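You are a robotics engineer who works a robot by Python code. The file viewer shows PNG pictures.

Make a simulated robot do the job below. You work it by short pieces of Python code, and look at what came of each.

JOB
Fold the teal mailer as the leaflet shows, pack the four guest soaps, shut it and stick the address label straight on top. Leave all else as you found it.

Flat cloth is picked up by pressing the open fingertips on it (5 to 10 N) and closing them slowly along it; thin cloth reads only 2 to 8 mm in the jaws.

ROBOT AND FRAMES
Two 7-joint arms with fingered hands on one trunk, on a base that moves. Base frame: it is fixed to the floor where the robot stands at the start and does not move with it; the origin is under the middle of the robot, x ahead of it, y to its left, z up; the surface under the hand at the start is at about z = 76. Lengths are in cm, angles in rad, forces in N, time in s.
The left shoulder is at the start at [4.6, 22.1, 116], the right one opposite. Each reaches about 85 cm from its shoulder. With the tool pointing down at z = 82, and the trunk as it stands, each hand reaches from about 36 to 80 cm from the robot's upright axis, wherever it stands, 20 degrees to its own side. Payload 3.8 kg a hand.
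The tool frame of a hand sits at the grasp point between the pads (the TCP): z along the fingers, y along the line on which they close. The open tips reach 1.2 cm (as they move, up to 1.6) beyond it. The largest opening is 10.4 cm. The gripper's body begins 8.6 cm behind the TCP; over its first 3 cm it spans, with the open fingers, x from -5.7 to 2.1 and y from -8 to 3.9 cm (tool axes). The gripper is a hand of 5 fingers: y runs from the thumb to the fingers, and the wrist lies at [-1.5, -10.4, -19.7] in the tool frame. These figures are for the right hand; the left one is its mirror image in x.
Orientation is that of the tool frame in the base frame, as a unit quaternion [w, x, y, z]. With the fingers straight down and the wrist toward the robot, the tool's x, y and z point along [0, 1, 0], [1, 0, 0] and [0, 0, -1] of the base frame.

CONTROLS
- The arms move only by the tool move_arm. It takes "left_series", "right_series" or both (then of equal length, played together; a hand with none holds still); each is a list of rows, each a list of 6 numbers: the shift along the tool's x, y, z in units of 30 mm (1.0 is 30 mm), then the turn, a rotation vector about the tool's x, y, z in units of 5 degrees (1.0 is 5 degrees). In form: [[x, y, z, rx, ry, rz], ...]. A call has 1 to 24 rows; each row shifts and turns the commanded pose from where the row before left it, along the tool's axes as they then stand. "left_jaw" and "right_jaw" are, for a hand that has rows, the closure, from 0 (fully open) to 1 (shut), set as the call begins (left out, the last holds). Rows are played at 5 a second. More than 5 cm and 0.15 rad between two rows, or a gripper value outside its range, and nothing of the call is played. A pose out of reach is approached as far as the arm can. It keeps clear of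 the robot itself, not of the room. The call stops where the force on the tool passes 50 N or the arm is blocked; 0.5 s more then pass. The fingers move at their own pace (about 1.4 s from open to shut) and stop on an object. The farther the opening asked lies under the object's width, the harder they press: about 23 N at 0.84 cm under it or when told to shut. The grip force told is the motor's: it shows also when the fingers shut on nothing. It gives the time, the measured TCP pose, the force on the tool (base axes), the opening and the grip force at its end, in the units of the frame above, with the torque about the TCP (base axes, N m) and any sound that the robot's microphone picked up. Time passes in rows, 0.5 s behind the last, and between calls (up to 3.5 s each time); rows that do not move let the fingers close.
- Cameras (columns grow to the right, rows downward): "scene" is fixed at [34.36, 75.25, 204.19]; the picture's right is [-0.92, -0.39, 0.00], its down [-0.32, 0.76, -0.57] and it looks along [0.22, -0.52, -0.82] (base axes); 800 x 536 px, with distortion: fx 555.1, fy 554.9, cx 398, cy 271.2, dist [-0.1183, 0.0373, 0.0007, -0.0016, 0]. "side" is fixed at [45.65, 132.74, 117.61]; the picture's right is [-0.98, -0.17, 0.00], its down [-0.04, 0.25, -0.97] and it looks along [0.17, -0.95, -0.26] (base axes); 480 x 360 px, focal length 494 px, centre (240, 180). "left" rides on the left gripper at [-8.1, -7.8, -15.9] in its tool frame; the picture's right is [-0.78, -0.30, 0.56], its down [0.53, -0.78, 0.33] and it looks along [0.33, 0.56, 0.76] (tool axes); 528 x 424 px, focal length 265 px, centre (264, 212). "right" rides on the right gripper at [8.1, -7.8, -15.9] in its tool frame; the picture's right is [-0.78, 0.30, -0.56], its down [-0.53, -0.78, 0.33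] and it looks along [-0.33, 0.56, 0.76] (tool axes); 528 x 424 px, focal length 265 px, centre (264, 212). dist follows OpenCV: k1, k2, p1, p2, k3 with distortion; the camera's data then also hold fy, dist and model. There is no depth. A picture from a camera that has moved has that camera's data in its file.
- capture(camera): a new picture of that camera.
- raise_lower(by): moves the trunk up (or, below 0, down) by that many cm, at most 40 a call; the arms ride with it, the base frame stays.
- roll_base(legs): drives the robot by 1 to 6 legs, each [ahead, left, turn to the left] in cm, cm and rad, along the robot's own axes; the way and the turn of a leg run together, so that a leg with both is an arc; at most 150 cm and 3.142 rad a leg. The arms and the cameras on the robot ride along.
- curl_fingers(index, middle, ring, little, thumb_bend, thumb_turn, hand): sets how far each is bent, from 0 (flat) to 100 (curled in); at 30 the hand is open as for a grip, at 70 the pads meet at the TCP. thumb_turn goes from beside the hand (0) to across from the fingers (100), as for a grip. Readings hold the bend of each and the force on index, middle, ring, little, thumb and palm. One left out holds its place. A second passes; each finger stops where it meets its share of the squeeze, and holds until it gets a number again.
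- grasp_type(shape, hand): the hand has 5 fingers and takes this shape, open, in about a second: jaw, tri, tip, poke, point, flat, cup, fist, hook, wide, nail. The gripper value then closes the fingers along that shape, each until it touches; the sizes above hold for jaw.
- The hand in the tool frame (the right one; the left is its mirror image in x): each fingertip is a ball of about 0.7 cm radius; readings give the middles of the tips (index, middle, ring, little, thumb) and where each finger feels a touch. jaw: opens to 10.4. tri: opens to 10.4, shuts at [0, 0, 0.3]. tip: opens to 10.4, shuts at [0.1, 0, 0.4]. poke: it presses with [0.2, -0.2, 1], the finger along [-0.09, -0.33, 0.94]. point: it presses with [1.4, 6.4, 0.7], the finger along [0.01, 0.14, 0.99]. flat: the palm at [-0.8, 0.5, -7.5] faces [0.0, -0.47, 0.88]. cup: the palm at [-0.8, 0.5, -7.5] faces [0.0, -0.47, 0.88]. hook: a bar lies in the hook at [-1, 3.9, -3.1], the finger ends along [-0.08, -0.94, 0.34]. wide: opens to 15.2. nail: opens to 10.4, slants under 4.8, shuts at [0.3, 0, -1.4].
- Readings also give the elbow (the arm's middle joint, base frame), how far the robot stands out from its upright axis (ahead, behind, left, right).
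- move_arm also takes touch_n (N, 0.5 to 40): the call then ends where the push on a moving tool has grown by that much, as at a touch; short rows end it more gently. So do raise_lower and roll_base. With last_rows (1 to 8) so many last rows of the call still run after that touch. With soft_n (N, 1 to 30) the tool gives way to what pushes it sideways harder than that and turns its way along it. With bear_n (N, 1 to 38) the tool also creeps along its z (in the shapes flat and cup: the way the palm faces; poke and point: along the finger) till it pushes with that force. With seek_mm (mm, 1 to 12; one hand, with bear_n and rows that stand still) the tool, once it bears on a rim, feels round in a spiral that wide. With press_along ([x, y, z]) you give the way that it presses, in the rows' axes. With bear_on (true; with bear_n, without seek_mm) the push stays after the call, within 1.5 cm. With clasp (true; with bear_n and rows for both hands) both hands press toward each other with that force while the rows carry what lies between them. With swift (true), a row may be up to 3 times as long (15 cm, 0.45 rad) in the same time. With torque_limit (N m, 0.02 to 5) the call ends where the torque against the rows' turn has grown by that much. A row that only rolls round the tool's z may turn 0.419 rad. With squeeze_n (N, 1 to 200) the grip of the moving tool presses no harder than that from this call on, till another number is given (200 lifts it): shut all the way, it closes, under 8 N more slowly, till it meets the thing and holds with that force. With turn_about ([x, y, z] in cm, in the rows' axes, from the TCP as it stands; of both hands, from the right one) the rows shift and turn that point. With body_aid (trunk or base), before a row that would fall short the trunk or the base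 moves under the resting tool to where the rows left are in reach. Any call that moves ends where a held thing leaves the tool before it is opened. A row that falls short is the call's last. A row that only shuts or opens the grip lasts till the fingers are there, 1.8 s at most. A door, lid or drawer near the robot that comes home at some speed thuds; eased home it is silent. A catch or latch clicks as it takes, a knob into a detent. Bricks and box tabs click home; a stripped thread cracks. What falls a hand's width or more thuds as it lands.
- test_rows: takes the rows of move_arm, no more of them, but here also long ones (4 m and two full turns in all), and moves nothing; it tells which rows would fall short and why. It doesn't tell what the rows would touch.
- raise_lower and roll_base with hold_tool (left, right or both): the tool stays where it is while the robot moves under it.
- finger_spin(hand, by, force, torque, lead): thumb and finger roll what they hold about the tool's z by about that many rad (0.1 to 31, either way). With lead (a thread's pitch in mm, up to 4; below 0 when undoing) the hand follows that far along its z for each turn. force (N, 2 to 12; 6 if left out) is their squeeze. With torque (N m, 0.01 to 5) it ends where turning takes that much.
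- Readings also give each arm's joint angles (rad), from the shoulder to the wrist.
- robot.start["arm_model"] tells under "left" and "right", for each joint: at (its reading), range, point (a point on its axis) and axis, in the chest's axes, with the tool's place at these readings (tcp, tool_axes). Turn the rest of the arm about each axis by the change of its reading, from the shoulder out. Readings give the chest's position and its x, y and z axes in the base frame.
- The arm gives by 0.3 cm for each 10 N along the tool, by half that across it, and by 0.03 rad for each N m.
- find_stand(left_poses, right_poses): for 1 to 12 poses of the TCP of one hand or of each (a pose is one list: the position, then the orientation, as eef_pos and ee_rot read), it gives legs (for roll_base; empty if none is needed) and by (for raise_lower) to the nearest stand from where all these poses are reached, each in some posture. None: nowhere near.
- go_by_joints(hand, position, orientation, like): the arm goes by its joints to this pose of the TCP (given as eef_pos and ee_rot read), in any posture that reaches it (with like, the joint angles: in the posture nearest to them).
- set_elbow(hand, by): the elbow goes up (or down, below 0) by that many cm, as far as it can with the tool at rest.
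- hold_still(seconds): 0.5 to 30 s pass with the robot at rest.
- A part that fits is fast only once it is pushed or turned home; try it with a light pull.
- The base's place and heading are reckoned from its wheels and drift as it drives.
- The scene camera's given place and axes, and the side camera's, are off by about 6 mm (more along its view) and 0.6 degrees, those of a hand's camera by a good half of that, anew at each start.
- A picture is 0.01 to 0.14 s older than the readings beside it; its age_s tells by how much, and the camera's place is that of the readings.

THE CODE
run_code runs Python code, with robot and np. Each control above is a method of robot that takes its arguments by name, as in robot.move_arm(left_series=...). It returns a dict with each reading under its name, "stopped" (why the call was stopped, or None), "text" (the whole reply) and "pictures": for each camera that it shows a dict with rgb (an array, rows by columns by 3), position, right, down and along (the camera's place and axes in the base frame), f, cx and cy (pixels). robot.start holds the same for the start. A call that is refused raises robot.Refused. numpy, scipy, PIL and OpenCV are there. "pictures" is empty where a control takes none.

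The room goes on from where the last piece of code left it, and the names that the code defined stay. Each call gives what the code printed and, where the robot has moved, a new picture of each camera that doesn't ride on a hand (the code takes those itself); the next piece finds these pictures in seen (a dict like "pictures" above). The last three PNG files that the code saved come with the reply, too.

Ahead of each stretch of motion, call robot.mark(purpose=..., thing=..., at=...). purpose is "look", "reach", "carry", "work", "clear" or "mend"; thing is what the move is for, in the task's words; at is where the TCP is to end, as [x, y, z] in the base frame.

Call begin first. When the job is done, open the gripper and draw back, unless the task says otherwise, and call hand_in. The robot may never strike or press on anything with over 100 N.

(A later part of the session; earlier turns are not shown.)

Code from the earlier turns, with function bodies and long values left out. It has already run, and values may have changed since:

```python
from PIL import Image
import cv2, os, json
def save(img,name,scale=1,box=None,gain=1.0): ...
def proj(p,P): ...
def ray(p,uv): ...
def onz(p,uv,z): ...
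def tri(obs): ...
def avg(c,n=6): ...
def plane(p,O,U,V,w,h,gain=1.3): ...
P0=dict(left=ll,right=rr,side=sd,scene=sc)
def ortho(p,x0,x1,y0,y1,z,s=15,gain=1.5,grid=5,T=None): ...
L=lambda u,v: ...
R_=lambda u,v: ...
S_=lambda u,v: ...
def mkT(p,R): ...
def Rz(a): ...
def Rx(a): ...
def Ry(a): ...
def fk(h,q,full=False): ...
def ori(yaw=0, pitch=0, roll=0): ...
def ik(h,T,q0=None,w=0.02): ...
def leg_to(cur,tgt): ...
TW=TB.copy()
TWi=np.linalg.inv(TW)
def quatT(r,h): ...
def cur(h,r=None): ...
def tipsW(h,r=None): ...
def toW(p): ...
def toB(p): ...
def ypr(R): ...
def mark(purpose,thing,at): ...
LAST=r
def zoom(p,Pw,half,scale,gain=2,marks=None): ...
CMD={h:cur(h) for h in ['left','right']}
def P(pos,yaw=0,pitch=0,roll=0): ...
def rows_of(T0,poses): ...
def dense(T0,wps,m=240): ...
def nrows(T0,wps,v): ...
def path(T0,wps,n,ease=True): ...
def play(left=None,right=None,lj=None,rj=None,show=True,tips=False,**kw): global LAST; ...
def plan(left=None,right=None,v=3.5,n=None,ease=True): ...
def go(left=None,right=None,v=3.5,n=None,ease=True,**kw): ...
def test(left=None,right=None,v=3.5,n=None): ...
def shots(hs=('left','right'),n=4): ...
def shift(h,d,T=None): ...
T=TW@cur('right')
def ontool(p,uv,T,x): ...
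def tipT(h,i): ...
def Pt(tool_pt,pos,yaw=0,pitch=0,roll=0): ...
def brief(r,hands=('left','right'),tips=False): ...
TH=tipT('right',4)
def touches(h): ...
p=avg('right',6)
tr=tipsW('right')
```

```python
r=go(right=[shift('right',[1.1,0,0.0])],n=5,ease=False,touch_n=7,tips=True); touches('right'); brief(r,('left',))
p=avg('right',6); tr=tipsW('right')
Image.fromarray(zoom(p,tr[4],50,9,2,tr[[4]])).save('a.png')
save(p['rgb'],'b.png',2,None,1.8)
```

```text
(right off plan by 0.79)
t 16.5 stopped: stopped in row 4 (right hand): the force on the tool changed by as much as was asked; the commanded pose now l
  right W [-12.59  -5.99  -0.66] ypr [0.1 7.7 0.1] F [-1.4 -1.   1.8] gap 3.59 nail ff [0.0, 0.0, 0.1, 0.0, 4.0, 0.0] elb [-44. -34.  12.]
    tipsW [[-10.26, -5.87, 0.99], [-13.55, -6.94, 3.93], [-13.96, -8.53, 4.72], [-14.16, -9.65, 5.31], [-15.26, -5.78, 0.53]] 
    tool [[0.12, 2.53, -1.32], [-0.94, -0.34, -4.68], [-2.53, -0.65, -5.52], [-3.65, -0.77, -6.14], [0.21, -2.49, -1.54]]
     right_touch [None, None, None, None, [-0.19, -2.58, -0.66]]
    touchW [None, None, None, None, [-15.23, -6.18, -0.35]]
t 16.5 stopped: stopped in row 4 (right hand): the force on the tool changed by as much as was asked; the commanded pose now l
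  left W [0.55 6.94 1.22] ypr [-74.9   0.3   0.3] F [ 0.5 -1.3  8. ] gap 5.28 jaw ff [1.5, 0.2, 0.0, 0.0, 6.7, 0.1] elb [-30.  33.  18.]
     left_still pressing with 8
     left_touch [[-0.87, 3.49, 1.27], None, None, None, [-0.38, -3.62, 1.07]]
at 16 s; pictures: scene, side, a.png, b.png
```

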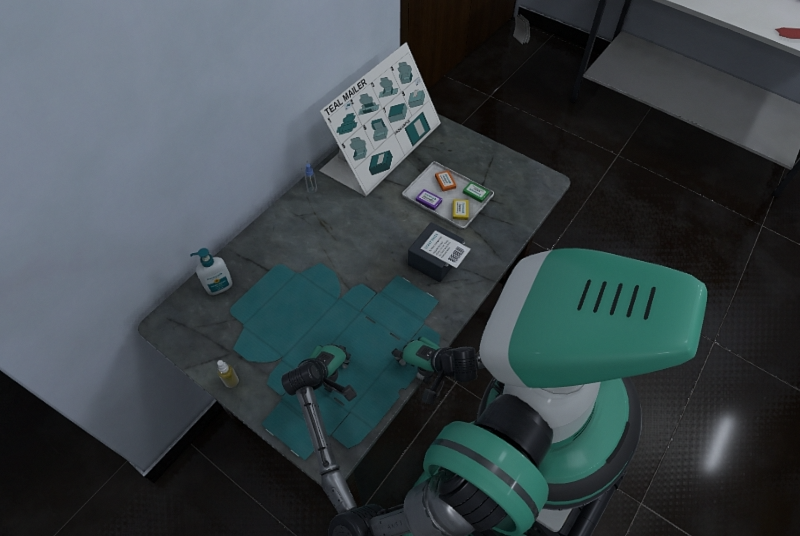

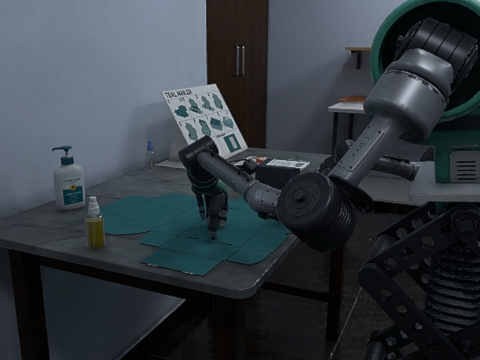

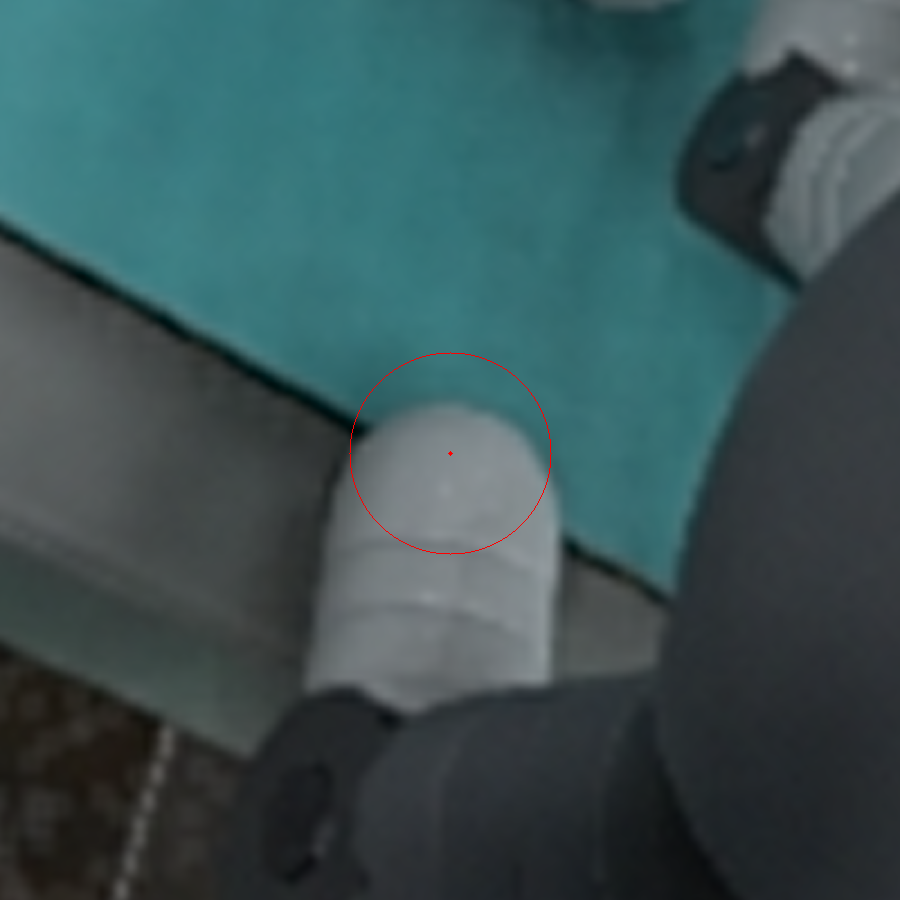

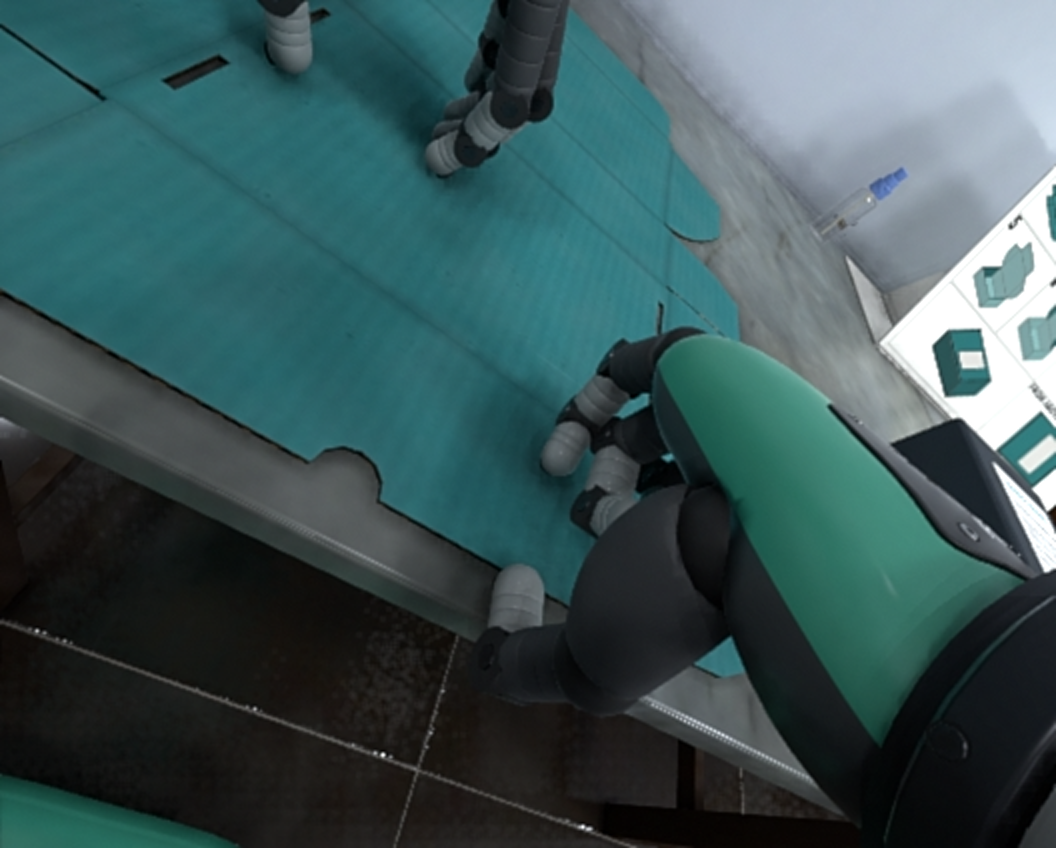

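```python
T0=CMD['right'].copy(); Rw_=7.25
def arcF(ph,pre=0.15):
    a=np.radians(ph); return shift('right',[Rw_-(Rw_-pre)*np.cos(a),0,(Rw_-pre)*np.sin(a)],T0)
mark('work','fold up the front wall',arcF(20)[:3,3])
r=play(right=[arcF(a) for a in (0.5,2,5,9,14,20)],tips=True); touches('right'); brief(r,('left',))
p=avg('right',6); tr=tipsW('right')
Image.fromarray(zoom(p,tr[4],50,9,2,tr[[4]])).save('a.png')
save(p['rgb'],'b.png',2,None,1.8)
```

```text
t 18.1 stopped: 
  right W [-12.12  -6.16   1.56] ypr [0.1 7.8 0.1] F [ 0.  -0.4  0.8] gap 3.61 nail ff [0.0, 0.1, 0.0, 0.0, 0.1, 0.0] elb [-44. -34.  12.]
    tipsW [[-9.79, -6.03, 3.21], [-13.09, -7.1, 6.15], [-13.51, -8.69, 6.94], [-13.71, -9.82, 7.54], [-14.88, -5.94, 2.66]] 
    tool [[0.12, 2.53, -1.32], [-0.94, -0.34, -4.68], [-2.53, -0.65, -5.52], [-3.65, -0.77, -6.14], [0.22, -2.59, -1.46]]
t 18.1 stopped: 
  left W [0.58 6.95 1.24] ypr [-74.9  -0.1   0.5] F [-0.2 -0.8  8.6] gap 5.35 jaw ff [1.5, 1.0, 0.1, 0.0, 5.4, 0.0] elb [-30.  33.  18.]
     left_still pressing with 8
     left_touch [[-0.91, 3.59, 1.12], [0.71, 3.43, 1.18], None, None, [-0.41, -3.71, 1.2]]
at 18 s; pictures: scene, side, a.png, b.png
```

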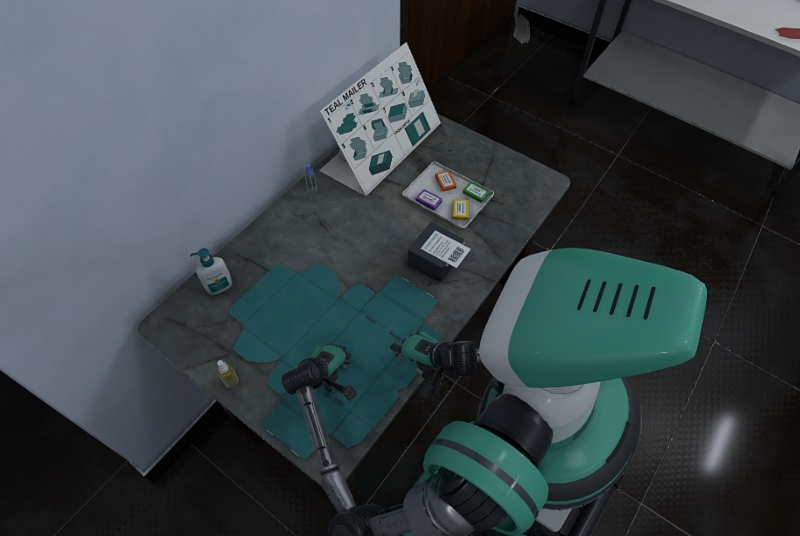

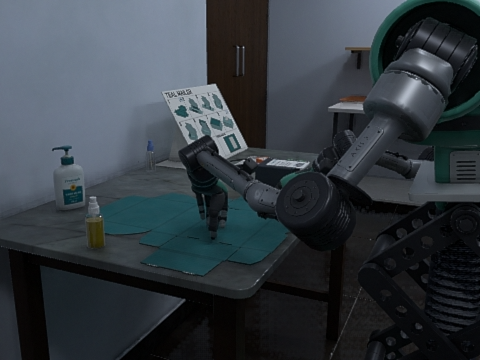

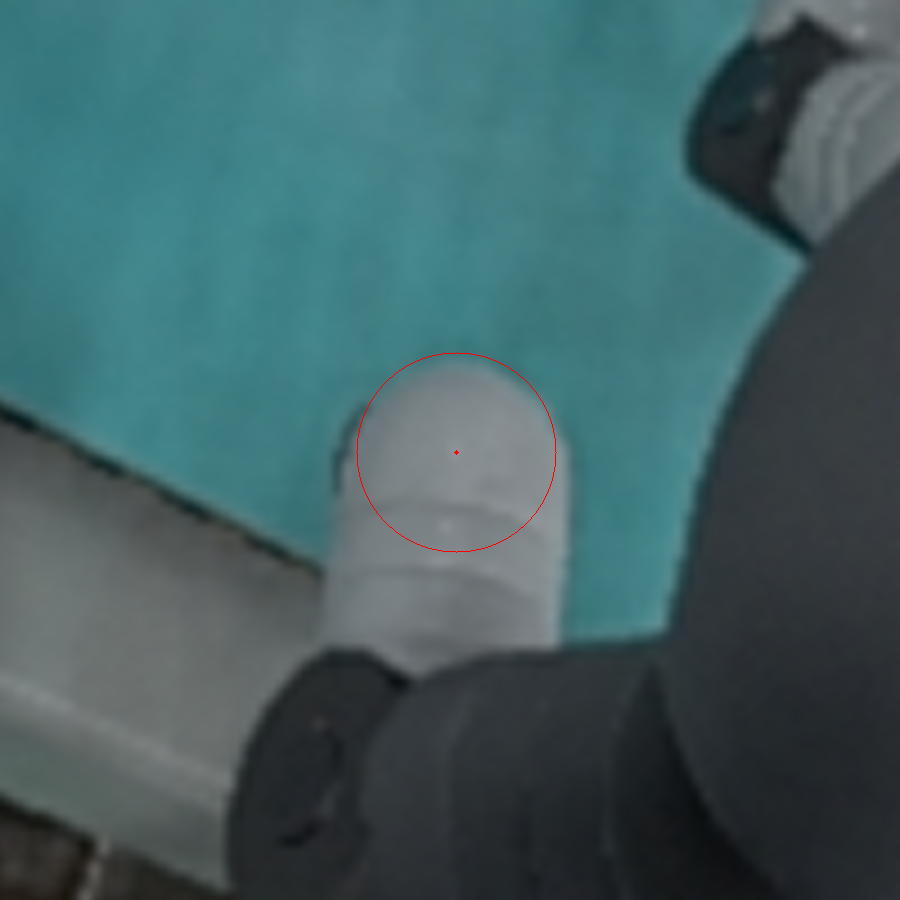

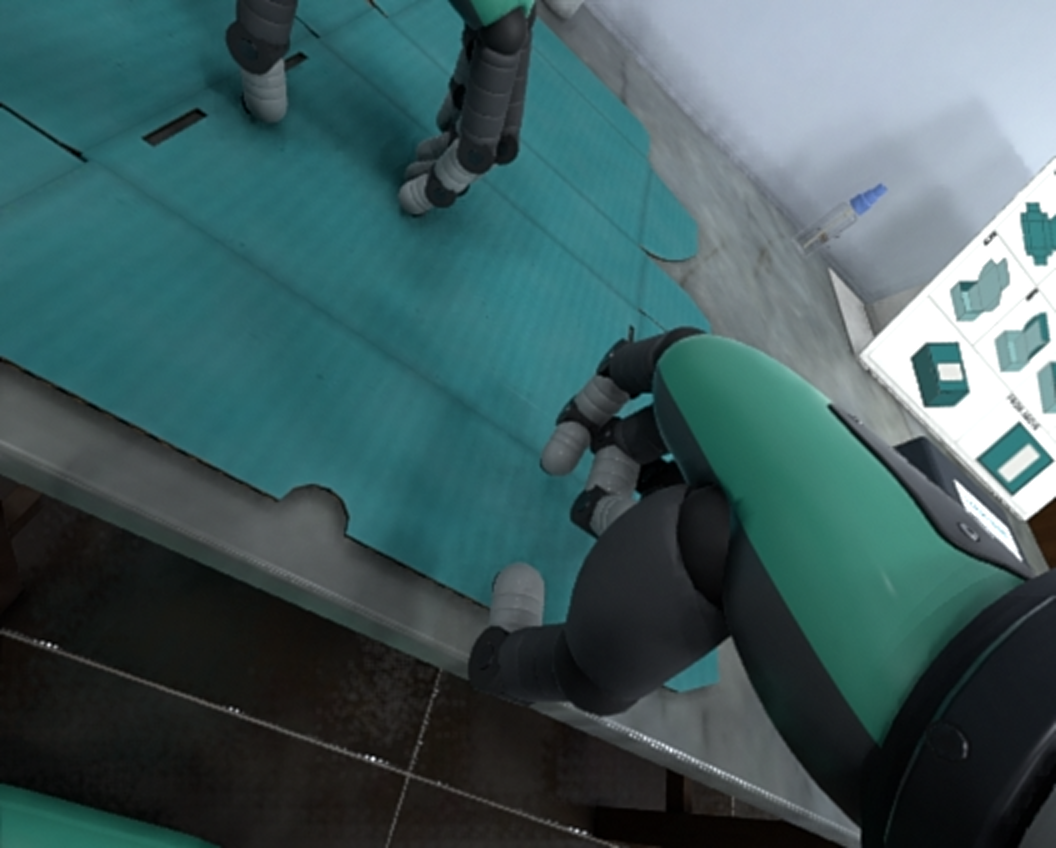

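```python
mark('carry','slide the teal mailer over the table edge',[-12.7,7,1.2])
r=robot.roll_base(legs=[[-13.3,0,0]]); LAST=r; brief(r); print(r['robot x, y, heading'])
for h in CMD: CMD[h]=cur(h)
S=shots(('left','right','scene'))
Image.fromarray(ortho(S['right'],-32,5,-25,25,0.0,s=22,T=TW,grid=1,gain=1.8)).save('a.png')
Image.fromarray(ortho(S['left'],-32,5,-30,20,0.0,s=22,T=TW,grid=1,gain=1.4)).save('b.png')
```

```text
t 19.7 stopped: 
  left W [-12.9    6.87   1.  ] ypr [-75.1   0.1   0.3] F [0.1 0.8 8.7] gap 5.65 jaw ff [2.5, 1.2, 0.1, 0.1, 4.7, 0.1] elb [-43.  33.  18.]
     left_touch [[-0.81, 3.69, 1.15], [0.59, 3.42, 1.21], None, None, [-0.39, -4.09, 1.22]]
  right W [-25.45  -6.13   1.59] ypr [-0.2  8.3 -0. ] F [-0.2  0.4  0.3] gap 3.61 nail ff [0.0, 0.0, 0.1, 0.0, 0.0, 0.1] elb [-57. -34.  11.]
[8.36, 34.88, -0.244]
at 20 s; pictures: scene, side, a.png, b.png
```

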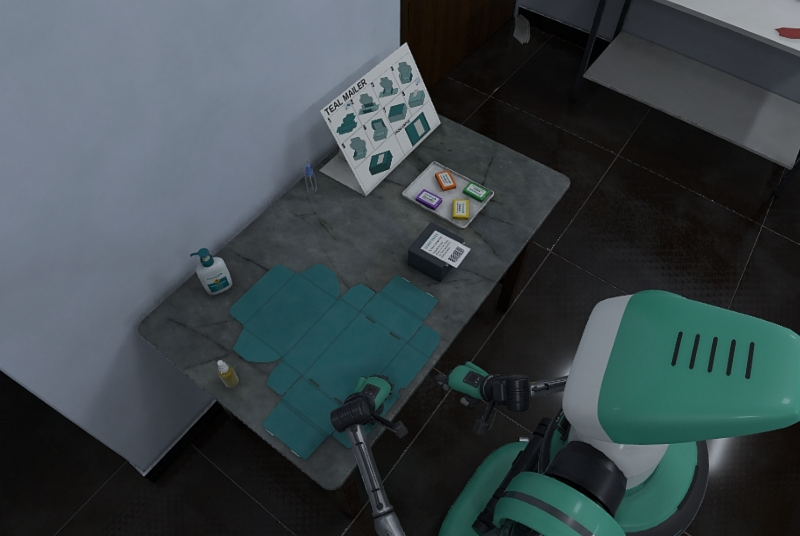

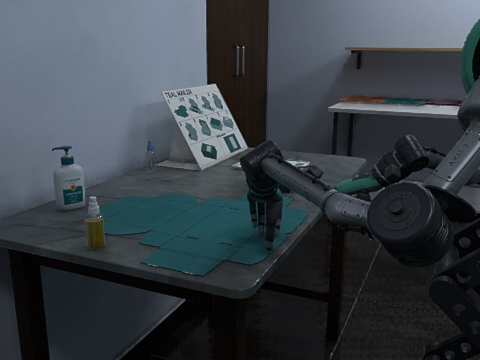

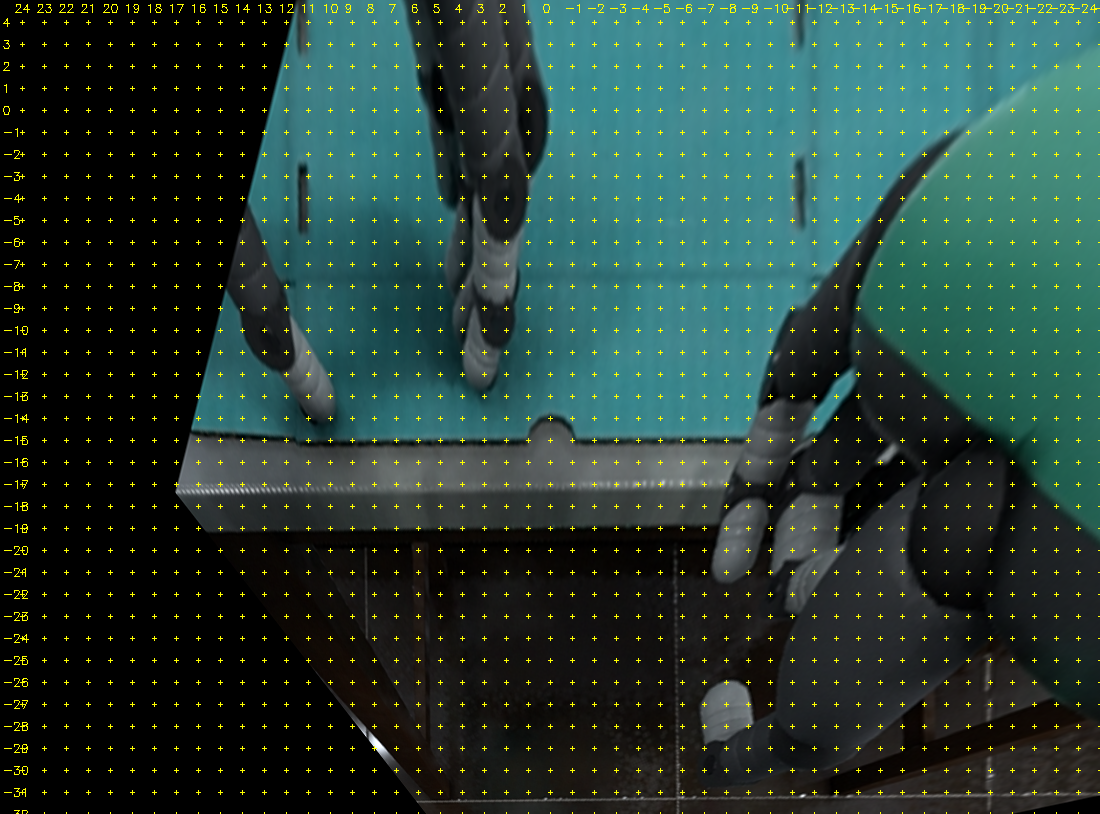

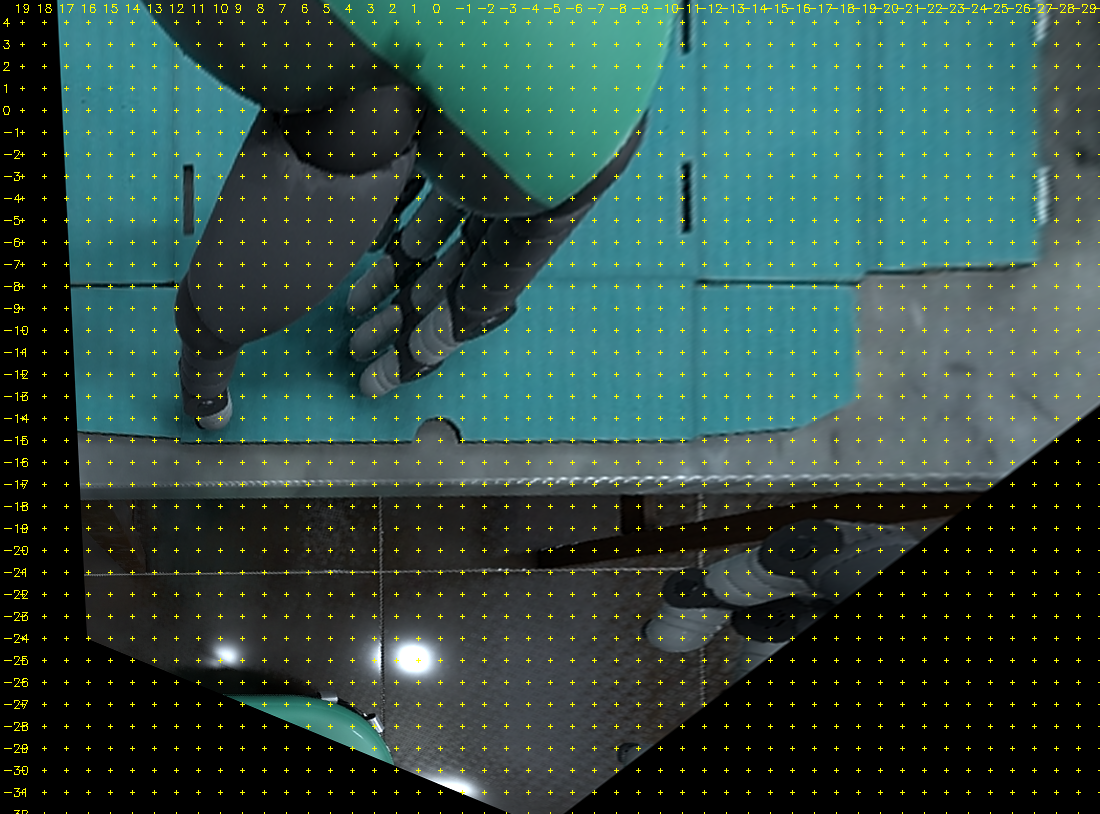

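```python
S=shots(('left','right','side'),10)
tl=tipsW('left')
Image.fromarray(np.hstack([zoom(S['right'],tl[0],28,11,2.2,tl[[0]]),zoom(S['right'],tl[4],28,11,2.2,tl[[4]])])).save('a.png')
Image.fromarray(np.hstack([zoom(S['left'],tl[0],35,9,1.6,tl[[0]]),zoom(S['left'],tl[4],35,9,1.6,tl[[4]])])).save('b.png')
tr=tipsW('right')
Image.fromarray(zoom(S['left'],tr[0],50,9,2,tr[[0,4]])).save('c.png')
print(tl, toW(S['right']['position']))
```

```text
[[-12.55493144   3.3807571    0.61365522]
 [-10.92329539   3.74136811   0.69380188]
 [ -9.38911049   4.03520149   0.99336599]
 [ -7.88735264   4.3120751    2.24275159]
 [-13.91908125  10.35423158   0.6621204 ]] [-35.47579299   1.77526744  16.21      ]
at 20 s; pictures: a.png, b.png, c.png
```

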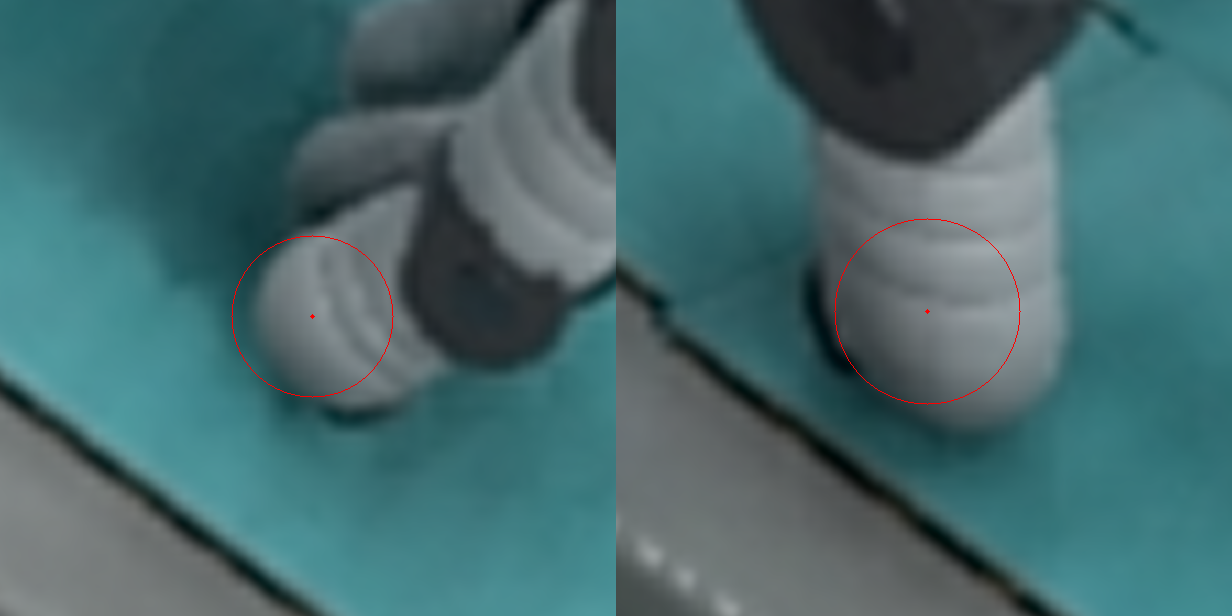

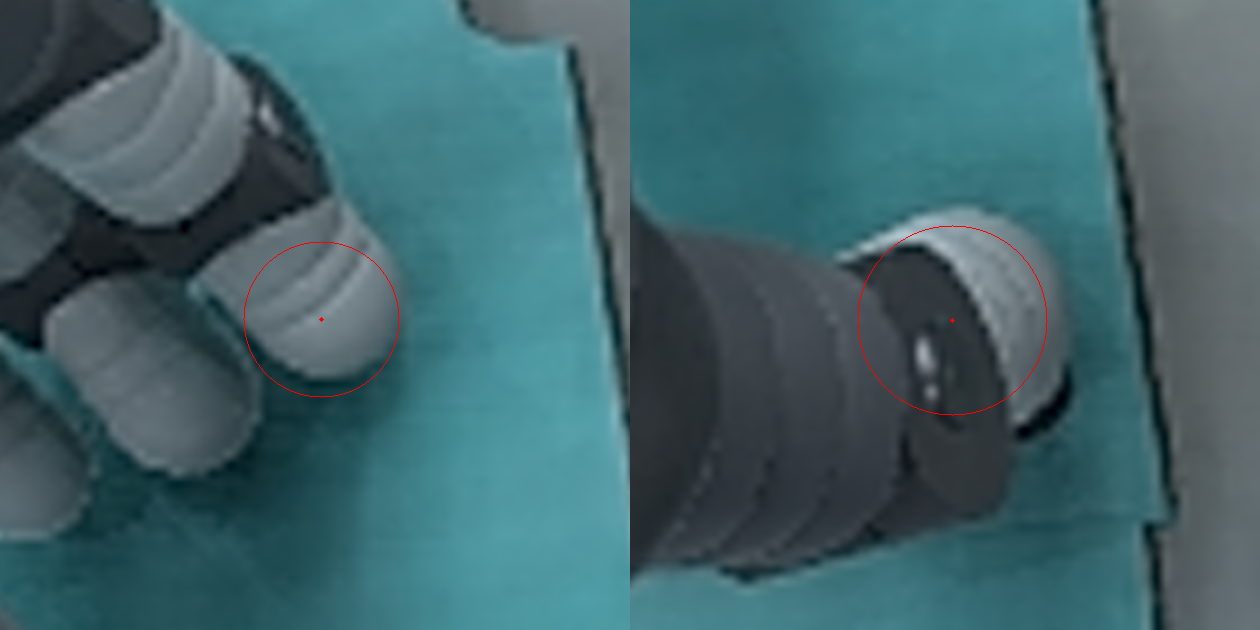

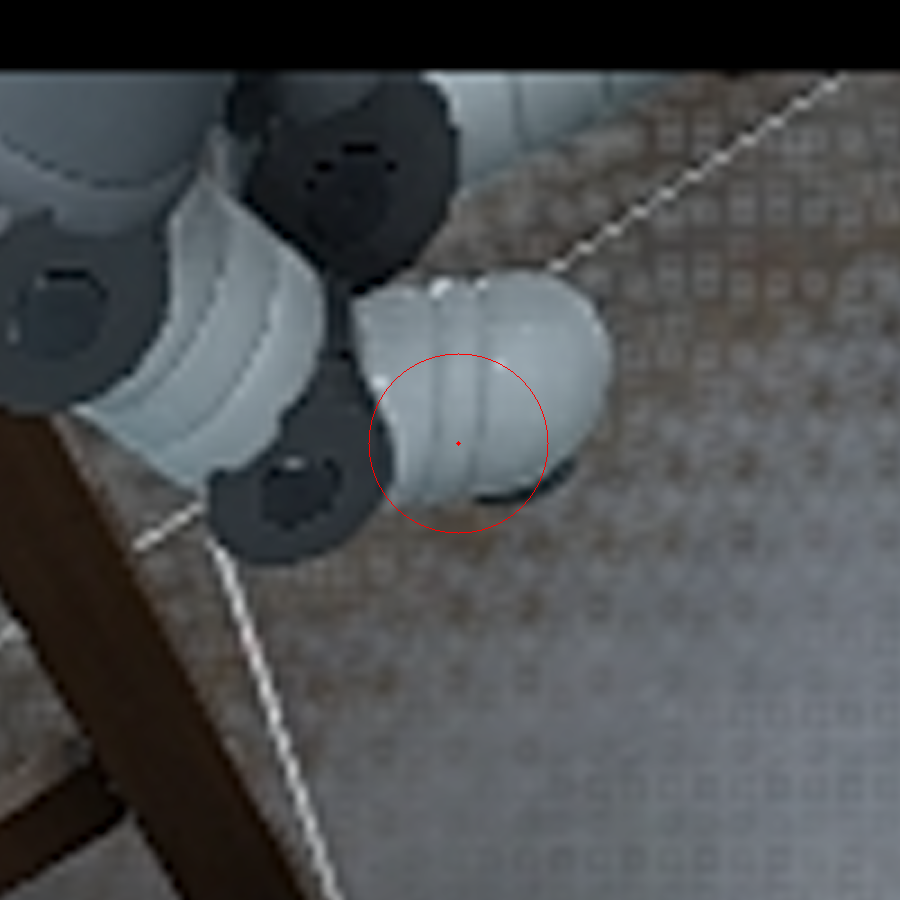

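```python
sc2=avg('scene',16); sd2=avg('side',16)
def shiftfit(a,b,box):
    A=cv2.cvtColor(a,cv2.COLOR_RGB2GRAY)[box[1]:box[3],box[0]:box[2]].astype(np.float32); B=cv2.cvtColor(b,cv2.COLOR_RGB2GRAY)[box[1]:box[3],box[0]:box[2]].astype(np.float32)
    w=np.eye(2,3,dtype=np.float32); c,w=cv2.findTransformECC(A,B,w,cv2.MOTION_TRANSLATION,(3,100,1e-5)); return w[:,2].round(2)
A=ortho(P0['scene'],-22,42,-32,32,0,s=10,T=TW,grid=0); B=ortho(sc2,-22,42,-32,32,0,s=10,T=TW,grid=0)
def tealmask(a): a=a.astype(float); return np.clip((a[...,1]-a[...,0])*4,0,255).astype(np.uint8)
Image.fromarray(np.dstack([tealmask(A),tealmask(B),tealmask(B)])).resize((1100,1100)).save('a.png')
tA=np.dstack([tealmask(A)]*3); tB=np.dstack([tealmask(B)]*3)
for nm,bx in dict(tuckL=(190,30,260,100),tuckR=(380,30,450,100),innerR=(550,330,620,400),innerL=(20,330,90,400)).items(): print(nm,shiftfit(tA,tB,bx)/10)
```

```text
tuckL [-0.302 -0.087]
tuckR [-0.309 -0.216]
innerR [-0.061 -0.334]
innerL [-0.059  0.029]
at 20 s; pictures: a.png
```

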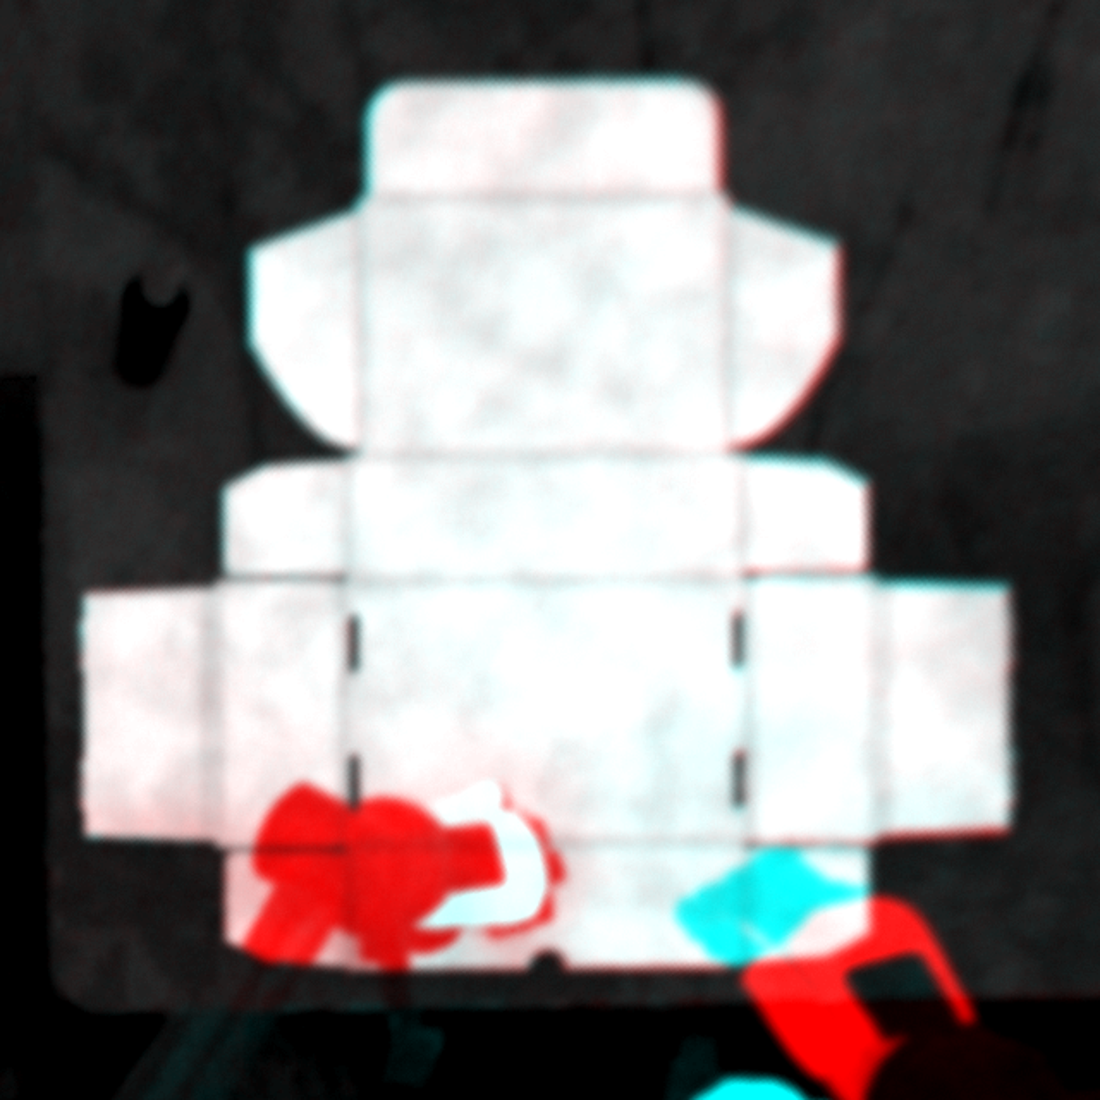

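```python
IR=np.array([0.12,2.53,-1.32]); IL=np.array([0.25,3.55,0.40])
Lw=[shift('left',[1,0.5,2.0]),Pt(IL,[0,17,5],-35,-4),Pt(IL,[8.7,23.2,1.7],0,-7)]
Rw=[shift('right',[4,-2,2.0]),Pt(IR,[-2,-19,5],0,0),Pt(IR,[9.0,-23.2,1.7],0,-6)]
test(Lw,Rw)
```

```text
every row is in reach
left fingertips at the last pose, as now bent (base frame): [[81.4, 42.5, 78.2], [81.9, 44.2, 78.3], [82.4, 45.7, 78.6], [83.1, 47.1, 79.7], [74.7, 44.7, 79.1]]
right fingertips at the last pose, as now bent (base frame): [[70.5, -1.7, 77.9], [67.9, -2.1, 81.5], [67.2, -3.6, 82.3], [66.9, -4.8, 82.9], [65.7, -0.5, 78.5]]
at 20 s; pictures: scene, side
```

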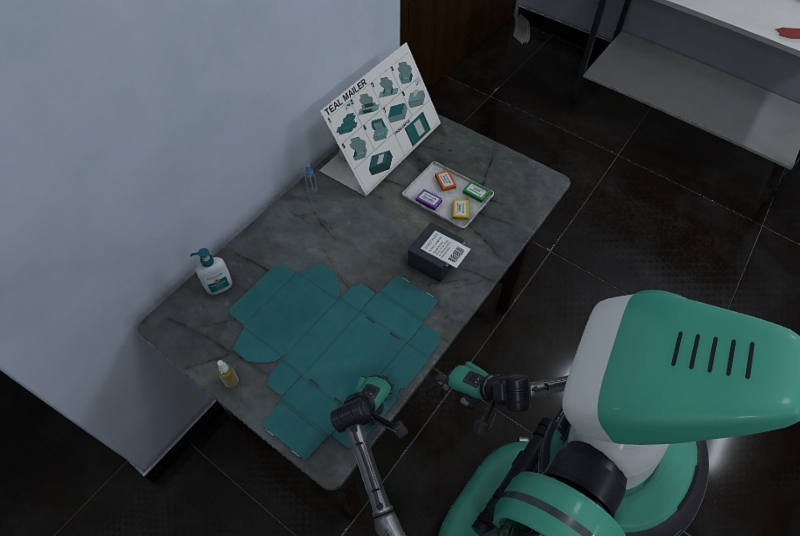

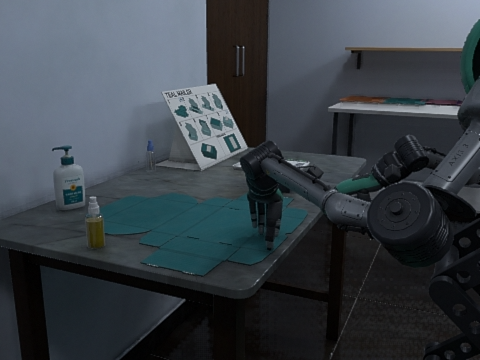

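```python
mark('mend','far edges of the side flaps of the teal mailer',Rw[-1][:3,3])
r=go(Lw,Rw,tips=True)
r=go([shift('left',[0,0,-0.9])],[shift('right',[0,0,-0.9])],n=3,ease=False,touch_n=2,show=False)
r=play([CMD['left']]*4,[CMD['right']]*4,bear_n=3,tips=True); touches('left'); touches('right')
S=shots()
Image.fromarray(np.hstack([ortho(S['left'],-10,20,5,30,0.0,s=22,T=TW,grid=2,gain=1.4),ortho(S['right'],-10,20,-30,-5,0.0,s=22,T=TW,grid=2,gain=1.8)])).save('a.png')
```

```text
(left off plan by 0.44)
t 23.3 stopped: 
  left W [ 5.26 22.95  2.97] ypr [ 0.1 -7.1  0.2] F [-1.3  0.1  0.1] gap 5.7 jaw ff [0.0, 0.1, 0.1, 0.1, 0.0, 0.0] elb [-35.  30.  22.]
    tipsW [[8.64, 22.4, 2.15], [8.66, 24.06, 2.15], [8.86, 25.63, 2.5], [9.13, 27.15, 3.72], [1.55, 22.96, 3.17]] 
    tool [[-0.56, 3.46, 0.39], [1.1, 3.48, 0.39], [2.67, 3.64, 0.03], [4.2, 3.76, -1.21], [0.01, -3.7, 0.26]]
  right W [  6.5  -23.31   0.4 ] ypr [ 0.4 -6.4  0. ] F [-0.   0.8 -1.1] gap 3.61 nail ff [0.0, 0.1, 0.0, 0.0, 0.0, 0.0] elb [-34. -31.  21.]
    tipsW [[9.16, -23.18, 1.43], [6.69, -24.25, 5.09], [6.49, -25.85, 5.96], [6.44, -26.97, 6.59], [4.09, -23.11, 2.14]] 
    tool [[0.12, 2.53, -1.32], [-0.94, -0.34, -4.68], [-2.53, -0.65, -5.52], [-3.65, -0.77, -6.14], [0.22, -2.59, -1.46]]
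   (left off plan by 0.31)
   (right off plan by 0.59)
t 26.2 stopped: 
  left W [ 5.13 22.83  1.36] ypr [ 0.1 -7.1  0.2] F [-0.2 -0.1  0.6] gap 5.7 jaw ff [0.0, 0.1, 0.1, 0.0, 0.0, 0.0] elb [-35.  29.  22.]
    tipsW [[8.52, 22.27, 0.54], [8.54, 23.93, 0.54], [8.74, 25.5, 0.89], [9.01, 27.03, 2.11], [1.43, 22.83, 1.56]] 
    tool [[-0.56, 3.46, 0.39], [1.1, 3.48, 0.39], [2.67, 3.64, 0.03], [4.2, 3.76, -1.21], [0.01, -3.7, 0.26]]
     left_mean force [-0.01, 0.12, 0.05]
  right W [  6.53 -23.36  -0.81] ypr [ 0.4 -6.1  0.1] F [0.7 0.7 2.6] gap 3.62 nail ff [3.2, 0.0, 0.0, 0.0, 0.1, 0.0] elb [-34. -31.  21.]
    tipsW [[9.19, -23.22, 0.24], [6.7, -24.3, 3.88], [6.49, -25.89, 4.74], [6.44, -27.02, 5.37], [4.11, -23.16, 0.92]] 
    tool [[0.12, 2.53, -1.32], [-0.94, -0.34, -4.68], [-2.53, -0.65, -5.52], [-3.65, -0.77, -6.14], [0.22, -2.59, -1.46]]
     right_mean force [0.12, 0.03, 1.21]
     right_touch [[0.48, 2.72, -0.82], None, None, None, None]
    touchW [[9.32, -22.86, -0.28], None, None, None, None]
at 26 s; pictures: scene, side, a.png
```

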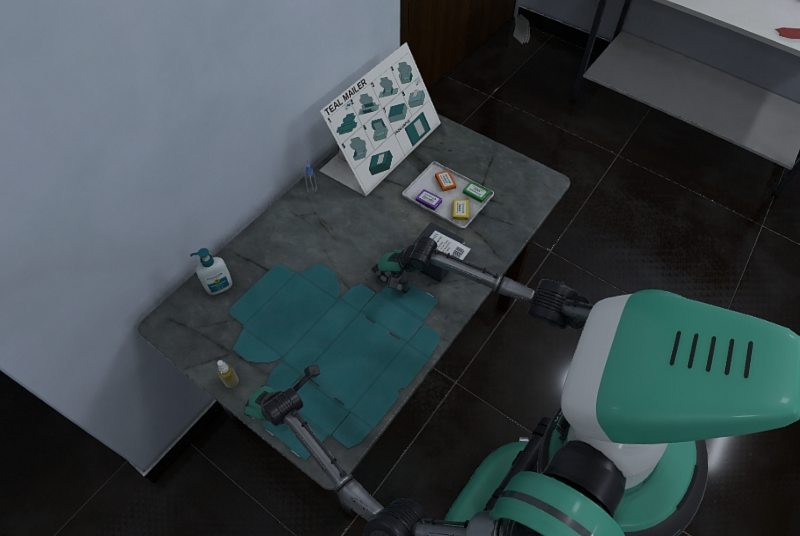

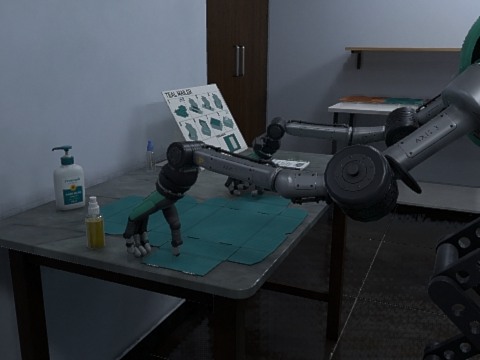

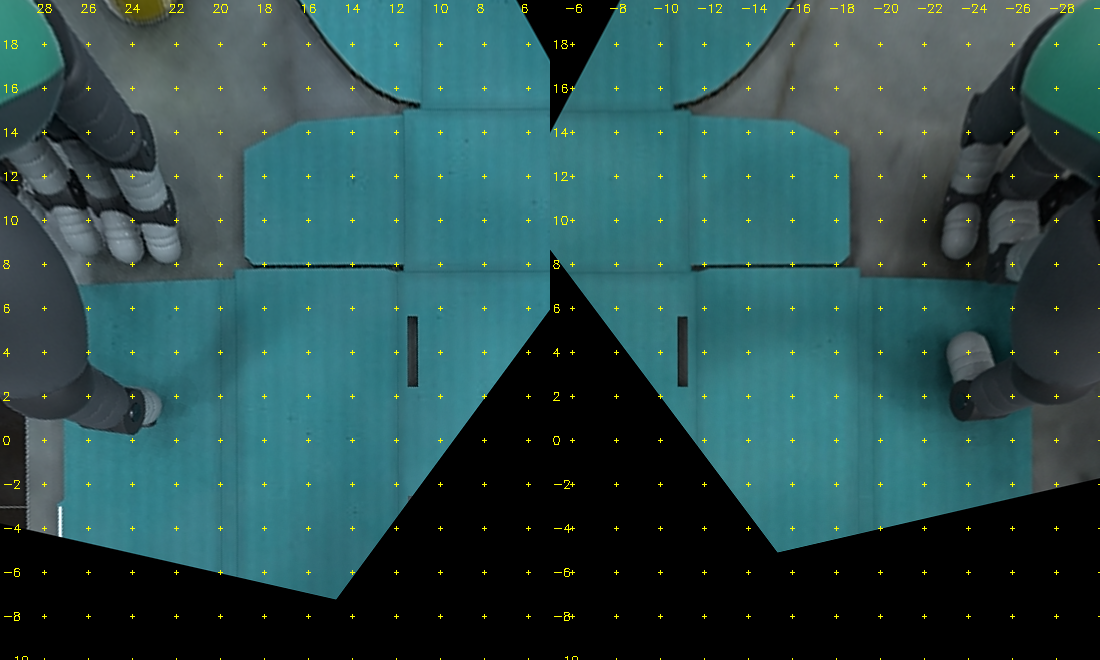

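```python
Lw=[shift('left',[-0.9,0.3,0]),shift('left',[-14.4,0.3,0])]
Rw=[shift('right',[-1.55,0,0]),shift('right',[-15.05,0,0])]
mark('carry','slide the teal mailer over the table edge',Rw[-1][:3,3])
a=plan([Lw[0]],[Rw[0]],n=3,ease=False)
pl_=a['left']+path(Lw[0],[Lw[1]],14); pr_=a['right']+path(Rw[0],[Rw[1]],14)
r=play(pl_,pr_,bear_n=3,tips=True)
S=shots()
Image.fromarray(np.hstack([ortho(S['left'],-25,8,0,30,-0.15,s=20,T=TW,grid=2,gain=1.4),ortho(S['right'],-25,8,-30,0,-0.15,s=20,T=TW,grid=2,gain=1.8)])).save('a.png')
```

```text
t 30.1 stopped: 
  left W [-9.15 23.23  1.47] ypr [ 0.1 -7.   0.2] F [-0.2  0.5  0.2] gap 5.7 jaw ff [0.1, 0.3, 0.1, 0.1, 0.0, 0.0] elb [-47.  37.  18.]
    tipsW [[-5.77, 22.67, 0.66], [-5.75, 24.29, 0.71], [-5.55, 25.9, 1.01], [-5.28, 27.43, 2.23], [-12.86, 23.23, 1.66]] 
    tool [[-0.56, 3.46, 0.39], [1.06, 3.47, 0.34], [2.67, 3.64, 0.03], [4.2, 3.76, -1.21], [0.01, -3.7, 0.26]]
  right W [ -8.65 -23.28  -0.74] ypr [ 0.2 -6.   0.2] F [0.3 0.5 0.7] gap 3.54 nail ff [1.2, 0.1, 0.1, 0.1, 0.0, 0.1] elb [-47. -37.  14.]
    tipsW [[-6.0, -23.15, 0.31], [-8.5, -24.23, 3.95], [-8.71, -25.83, 4.81], [-8.76, -26.95, 5.44], [-11.08, -23.08, 0.98]] 
    tool [[0.12, 2.53, -1.32], [-0.94, -0.34, -4.68], [-2.53, -0.65, -5.52], [-3.65, -0.77, -6.14], [0.22, -2.59, -1.46]]
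     right_touch [[0.39, 2.11, -0.66], None, None, None, None]
at 30 s; pictures: scene, side, a.png
```

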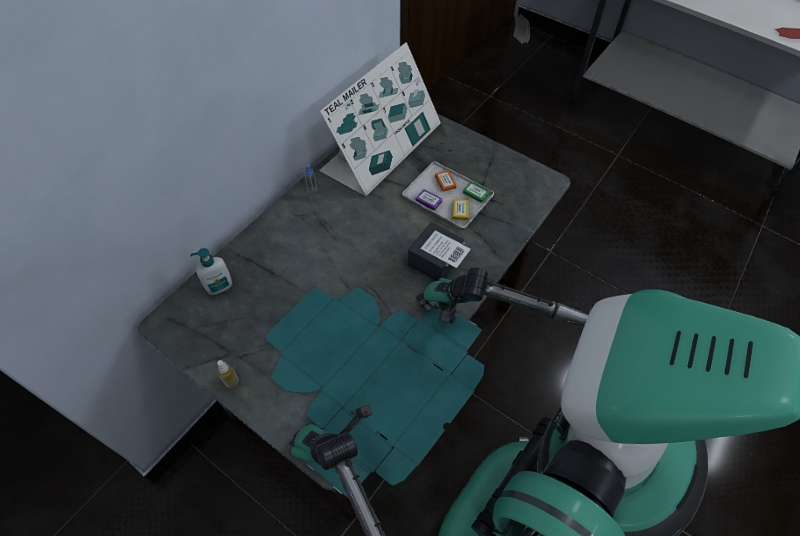

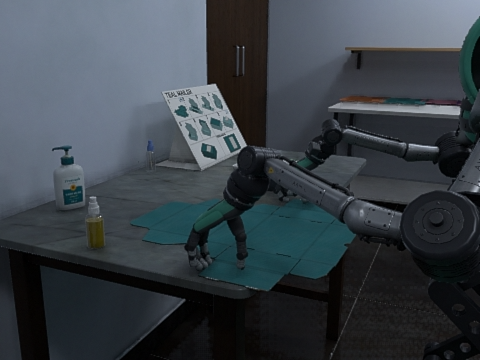

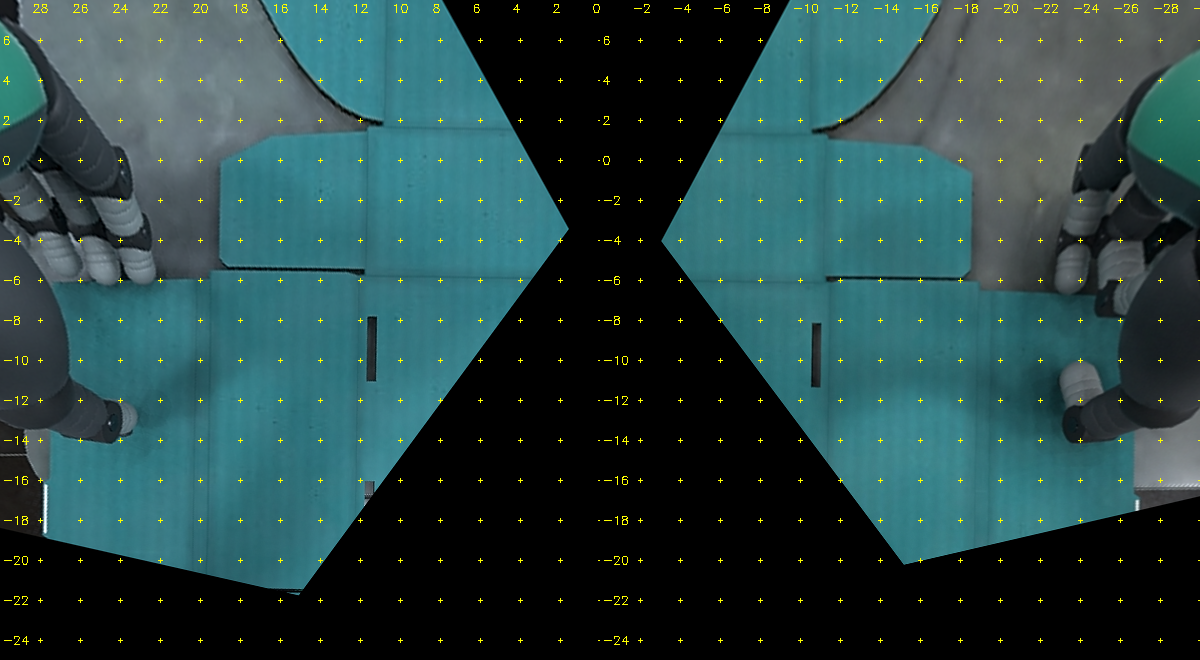

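```python
def reframe(dx,dy,dz=0,yaw=0):
    global TW,TWi
    D=mkT([dx,dy,dz],Rz(yaw)); TW=TW@D; TWi=np.linalg.inv(TW)
    for h in CMD: CMD[h]=np.linalg.inv(D)@CMD[h]
TW_table=TW.copy()
reframe(-13.63,0.4,-0.3,-0.85)
def rotabout(T,c,R): return mkT(np.array(c,float)-R@np.array(c,float),R)@T
Lh=P([-3.0,6,2.0],-10,0)
Lw=[shift('left',[0.7,-0.5,2.5]),P([0,14,5],-5,-3),Lh]
Rw=[shift('right',[0.7,0,3]),P([13,-27,14],60,8),P([17,-27,13],80,10)]
test(Lw,Rw)
sv=dict(CMD)
r=robot.test_rows(left_series=rows_of(CMD['left'],[Lh,rotabout(Lh,[-3.3,0,0],Ry(-12)),rotabout(Lh,[-3.3,0,0],Ry(-25))])); print(r['text'])
print(ypr(rotabout(Lh,[-3.3,0,0],Ry(-25))[:3,:3]))
```

```text
every row is in reach
left fingertips at the last pose, as now bent (base frame): [[55.9, 31.3, 77.6], [56.7, 32.9, 77.7], [57.4, 34.3, 78.0], [58.2, 35.5, 79.2], [49.7, 34.9, 77.7]]
right fingertips at the last pose, as now bent (base frame): [[64.5, -1.7, 90.8], [64.1, -5.1, 93.5], [65.3, -6.3, 94.3], [66.3, -7.0, 94.8], [62.4, -6.1, 90.0]]
every row is in reach
left fingertips at the last pose, as now bent (base frame): [[55.0, 31.6, 79.0], [55.6, 33.1, 79.2], [56.2, 34.6, 79.6], [56.5, 36.0, 80.9], [49.3, 35.0, 76.1]]
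[-9.07946747 24.66569435  4.20854252]
at 30 s; pictures: scene, side
```

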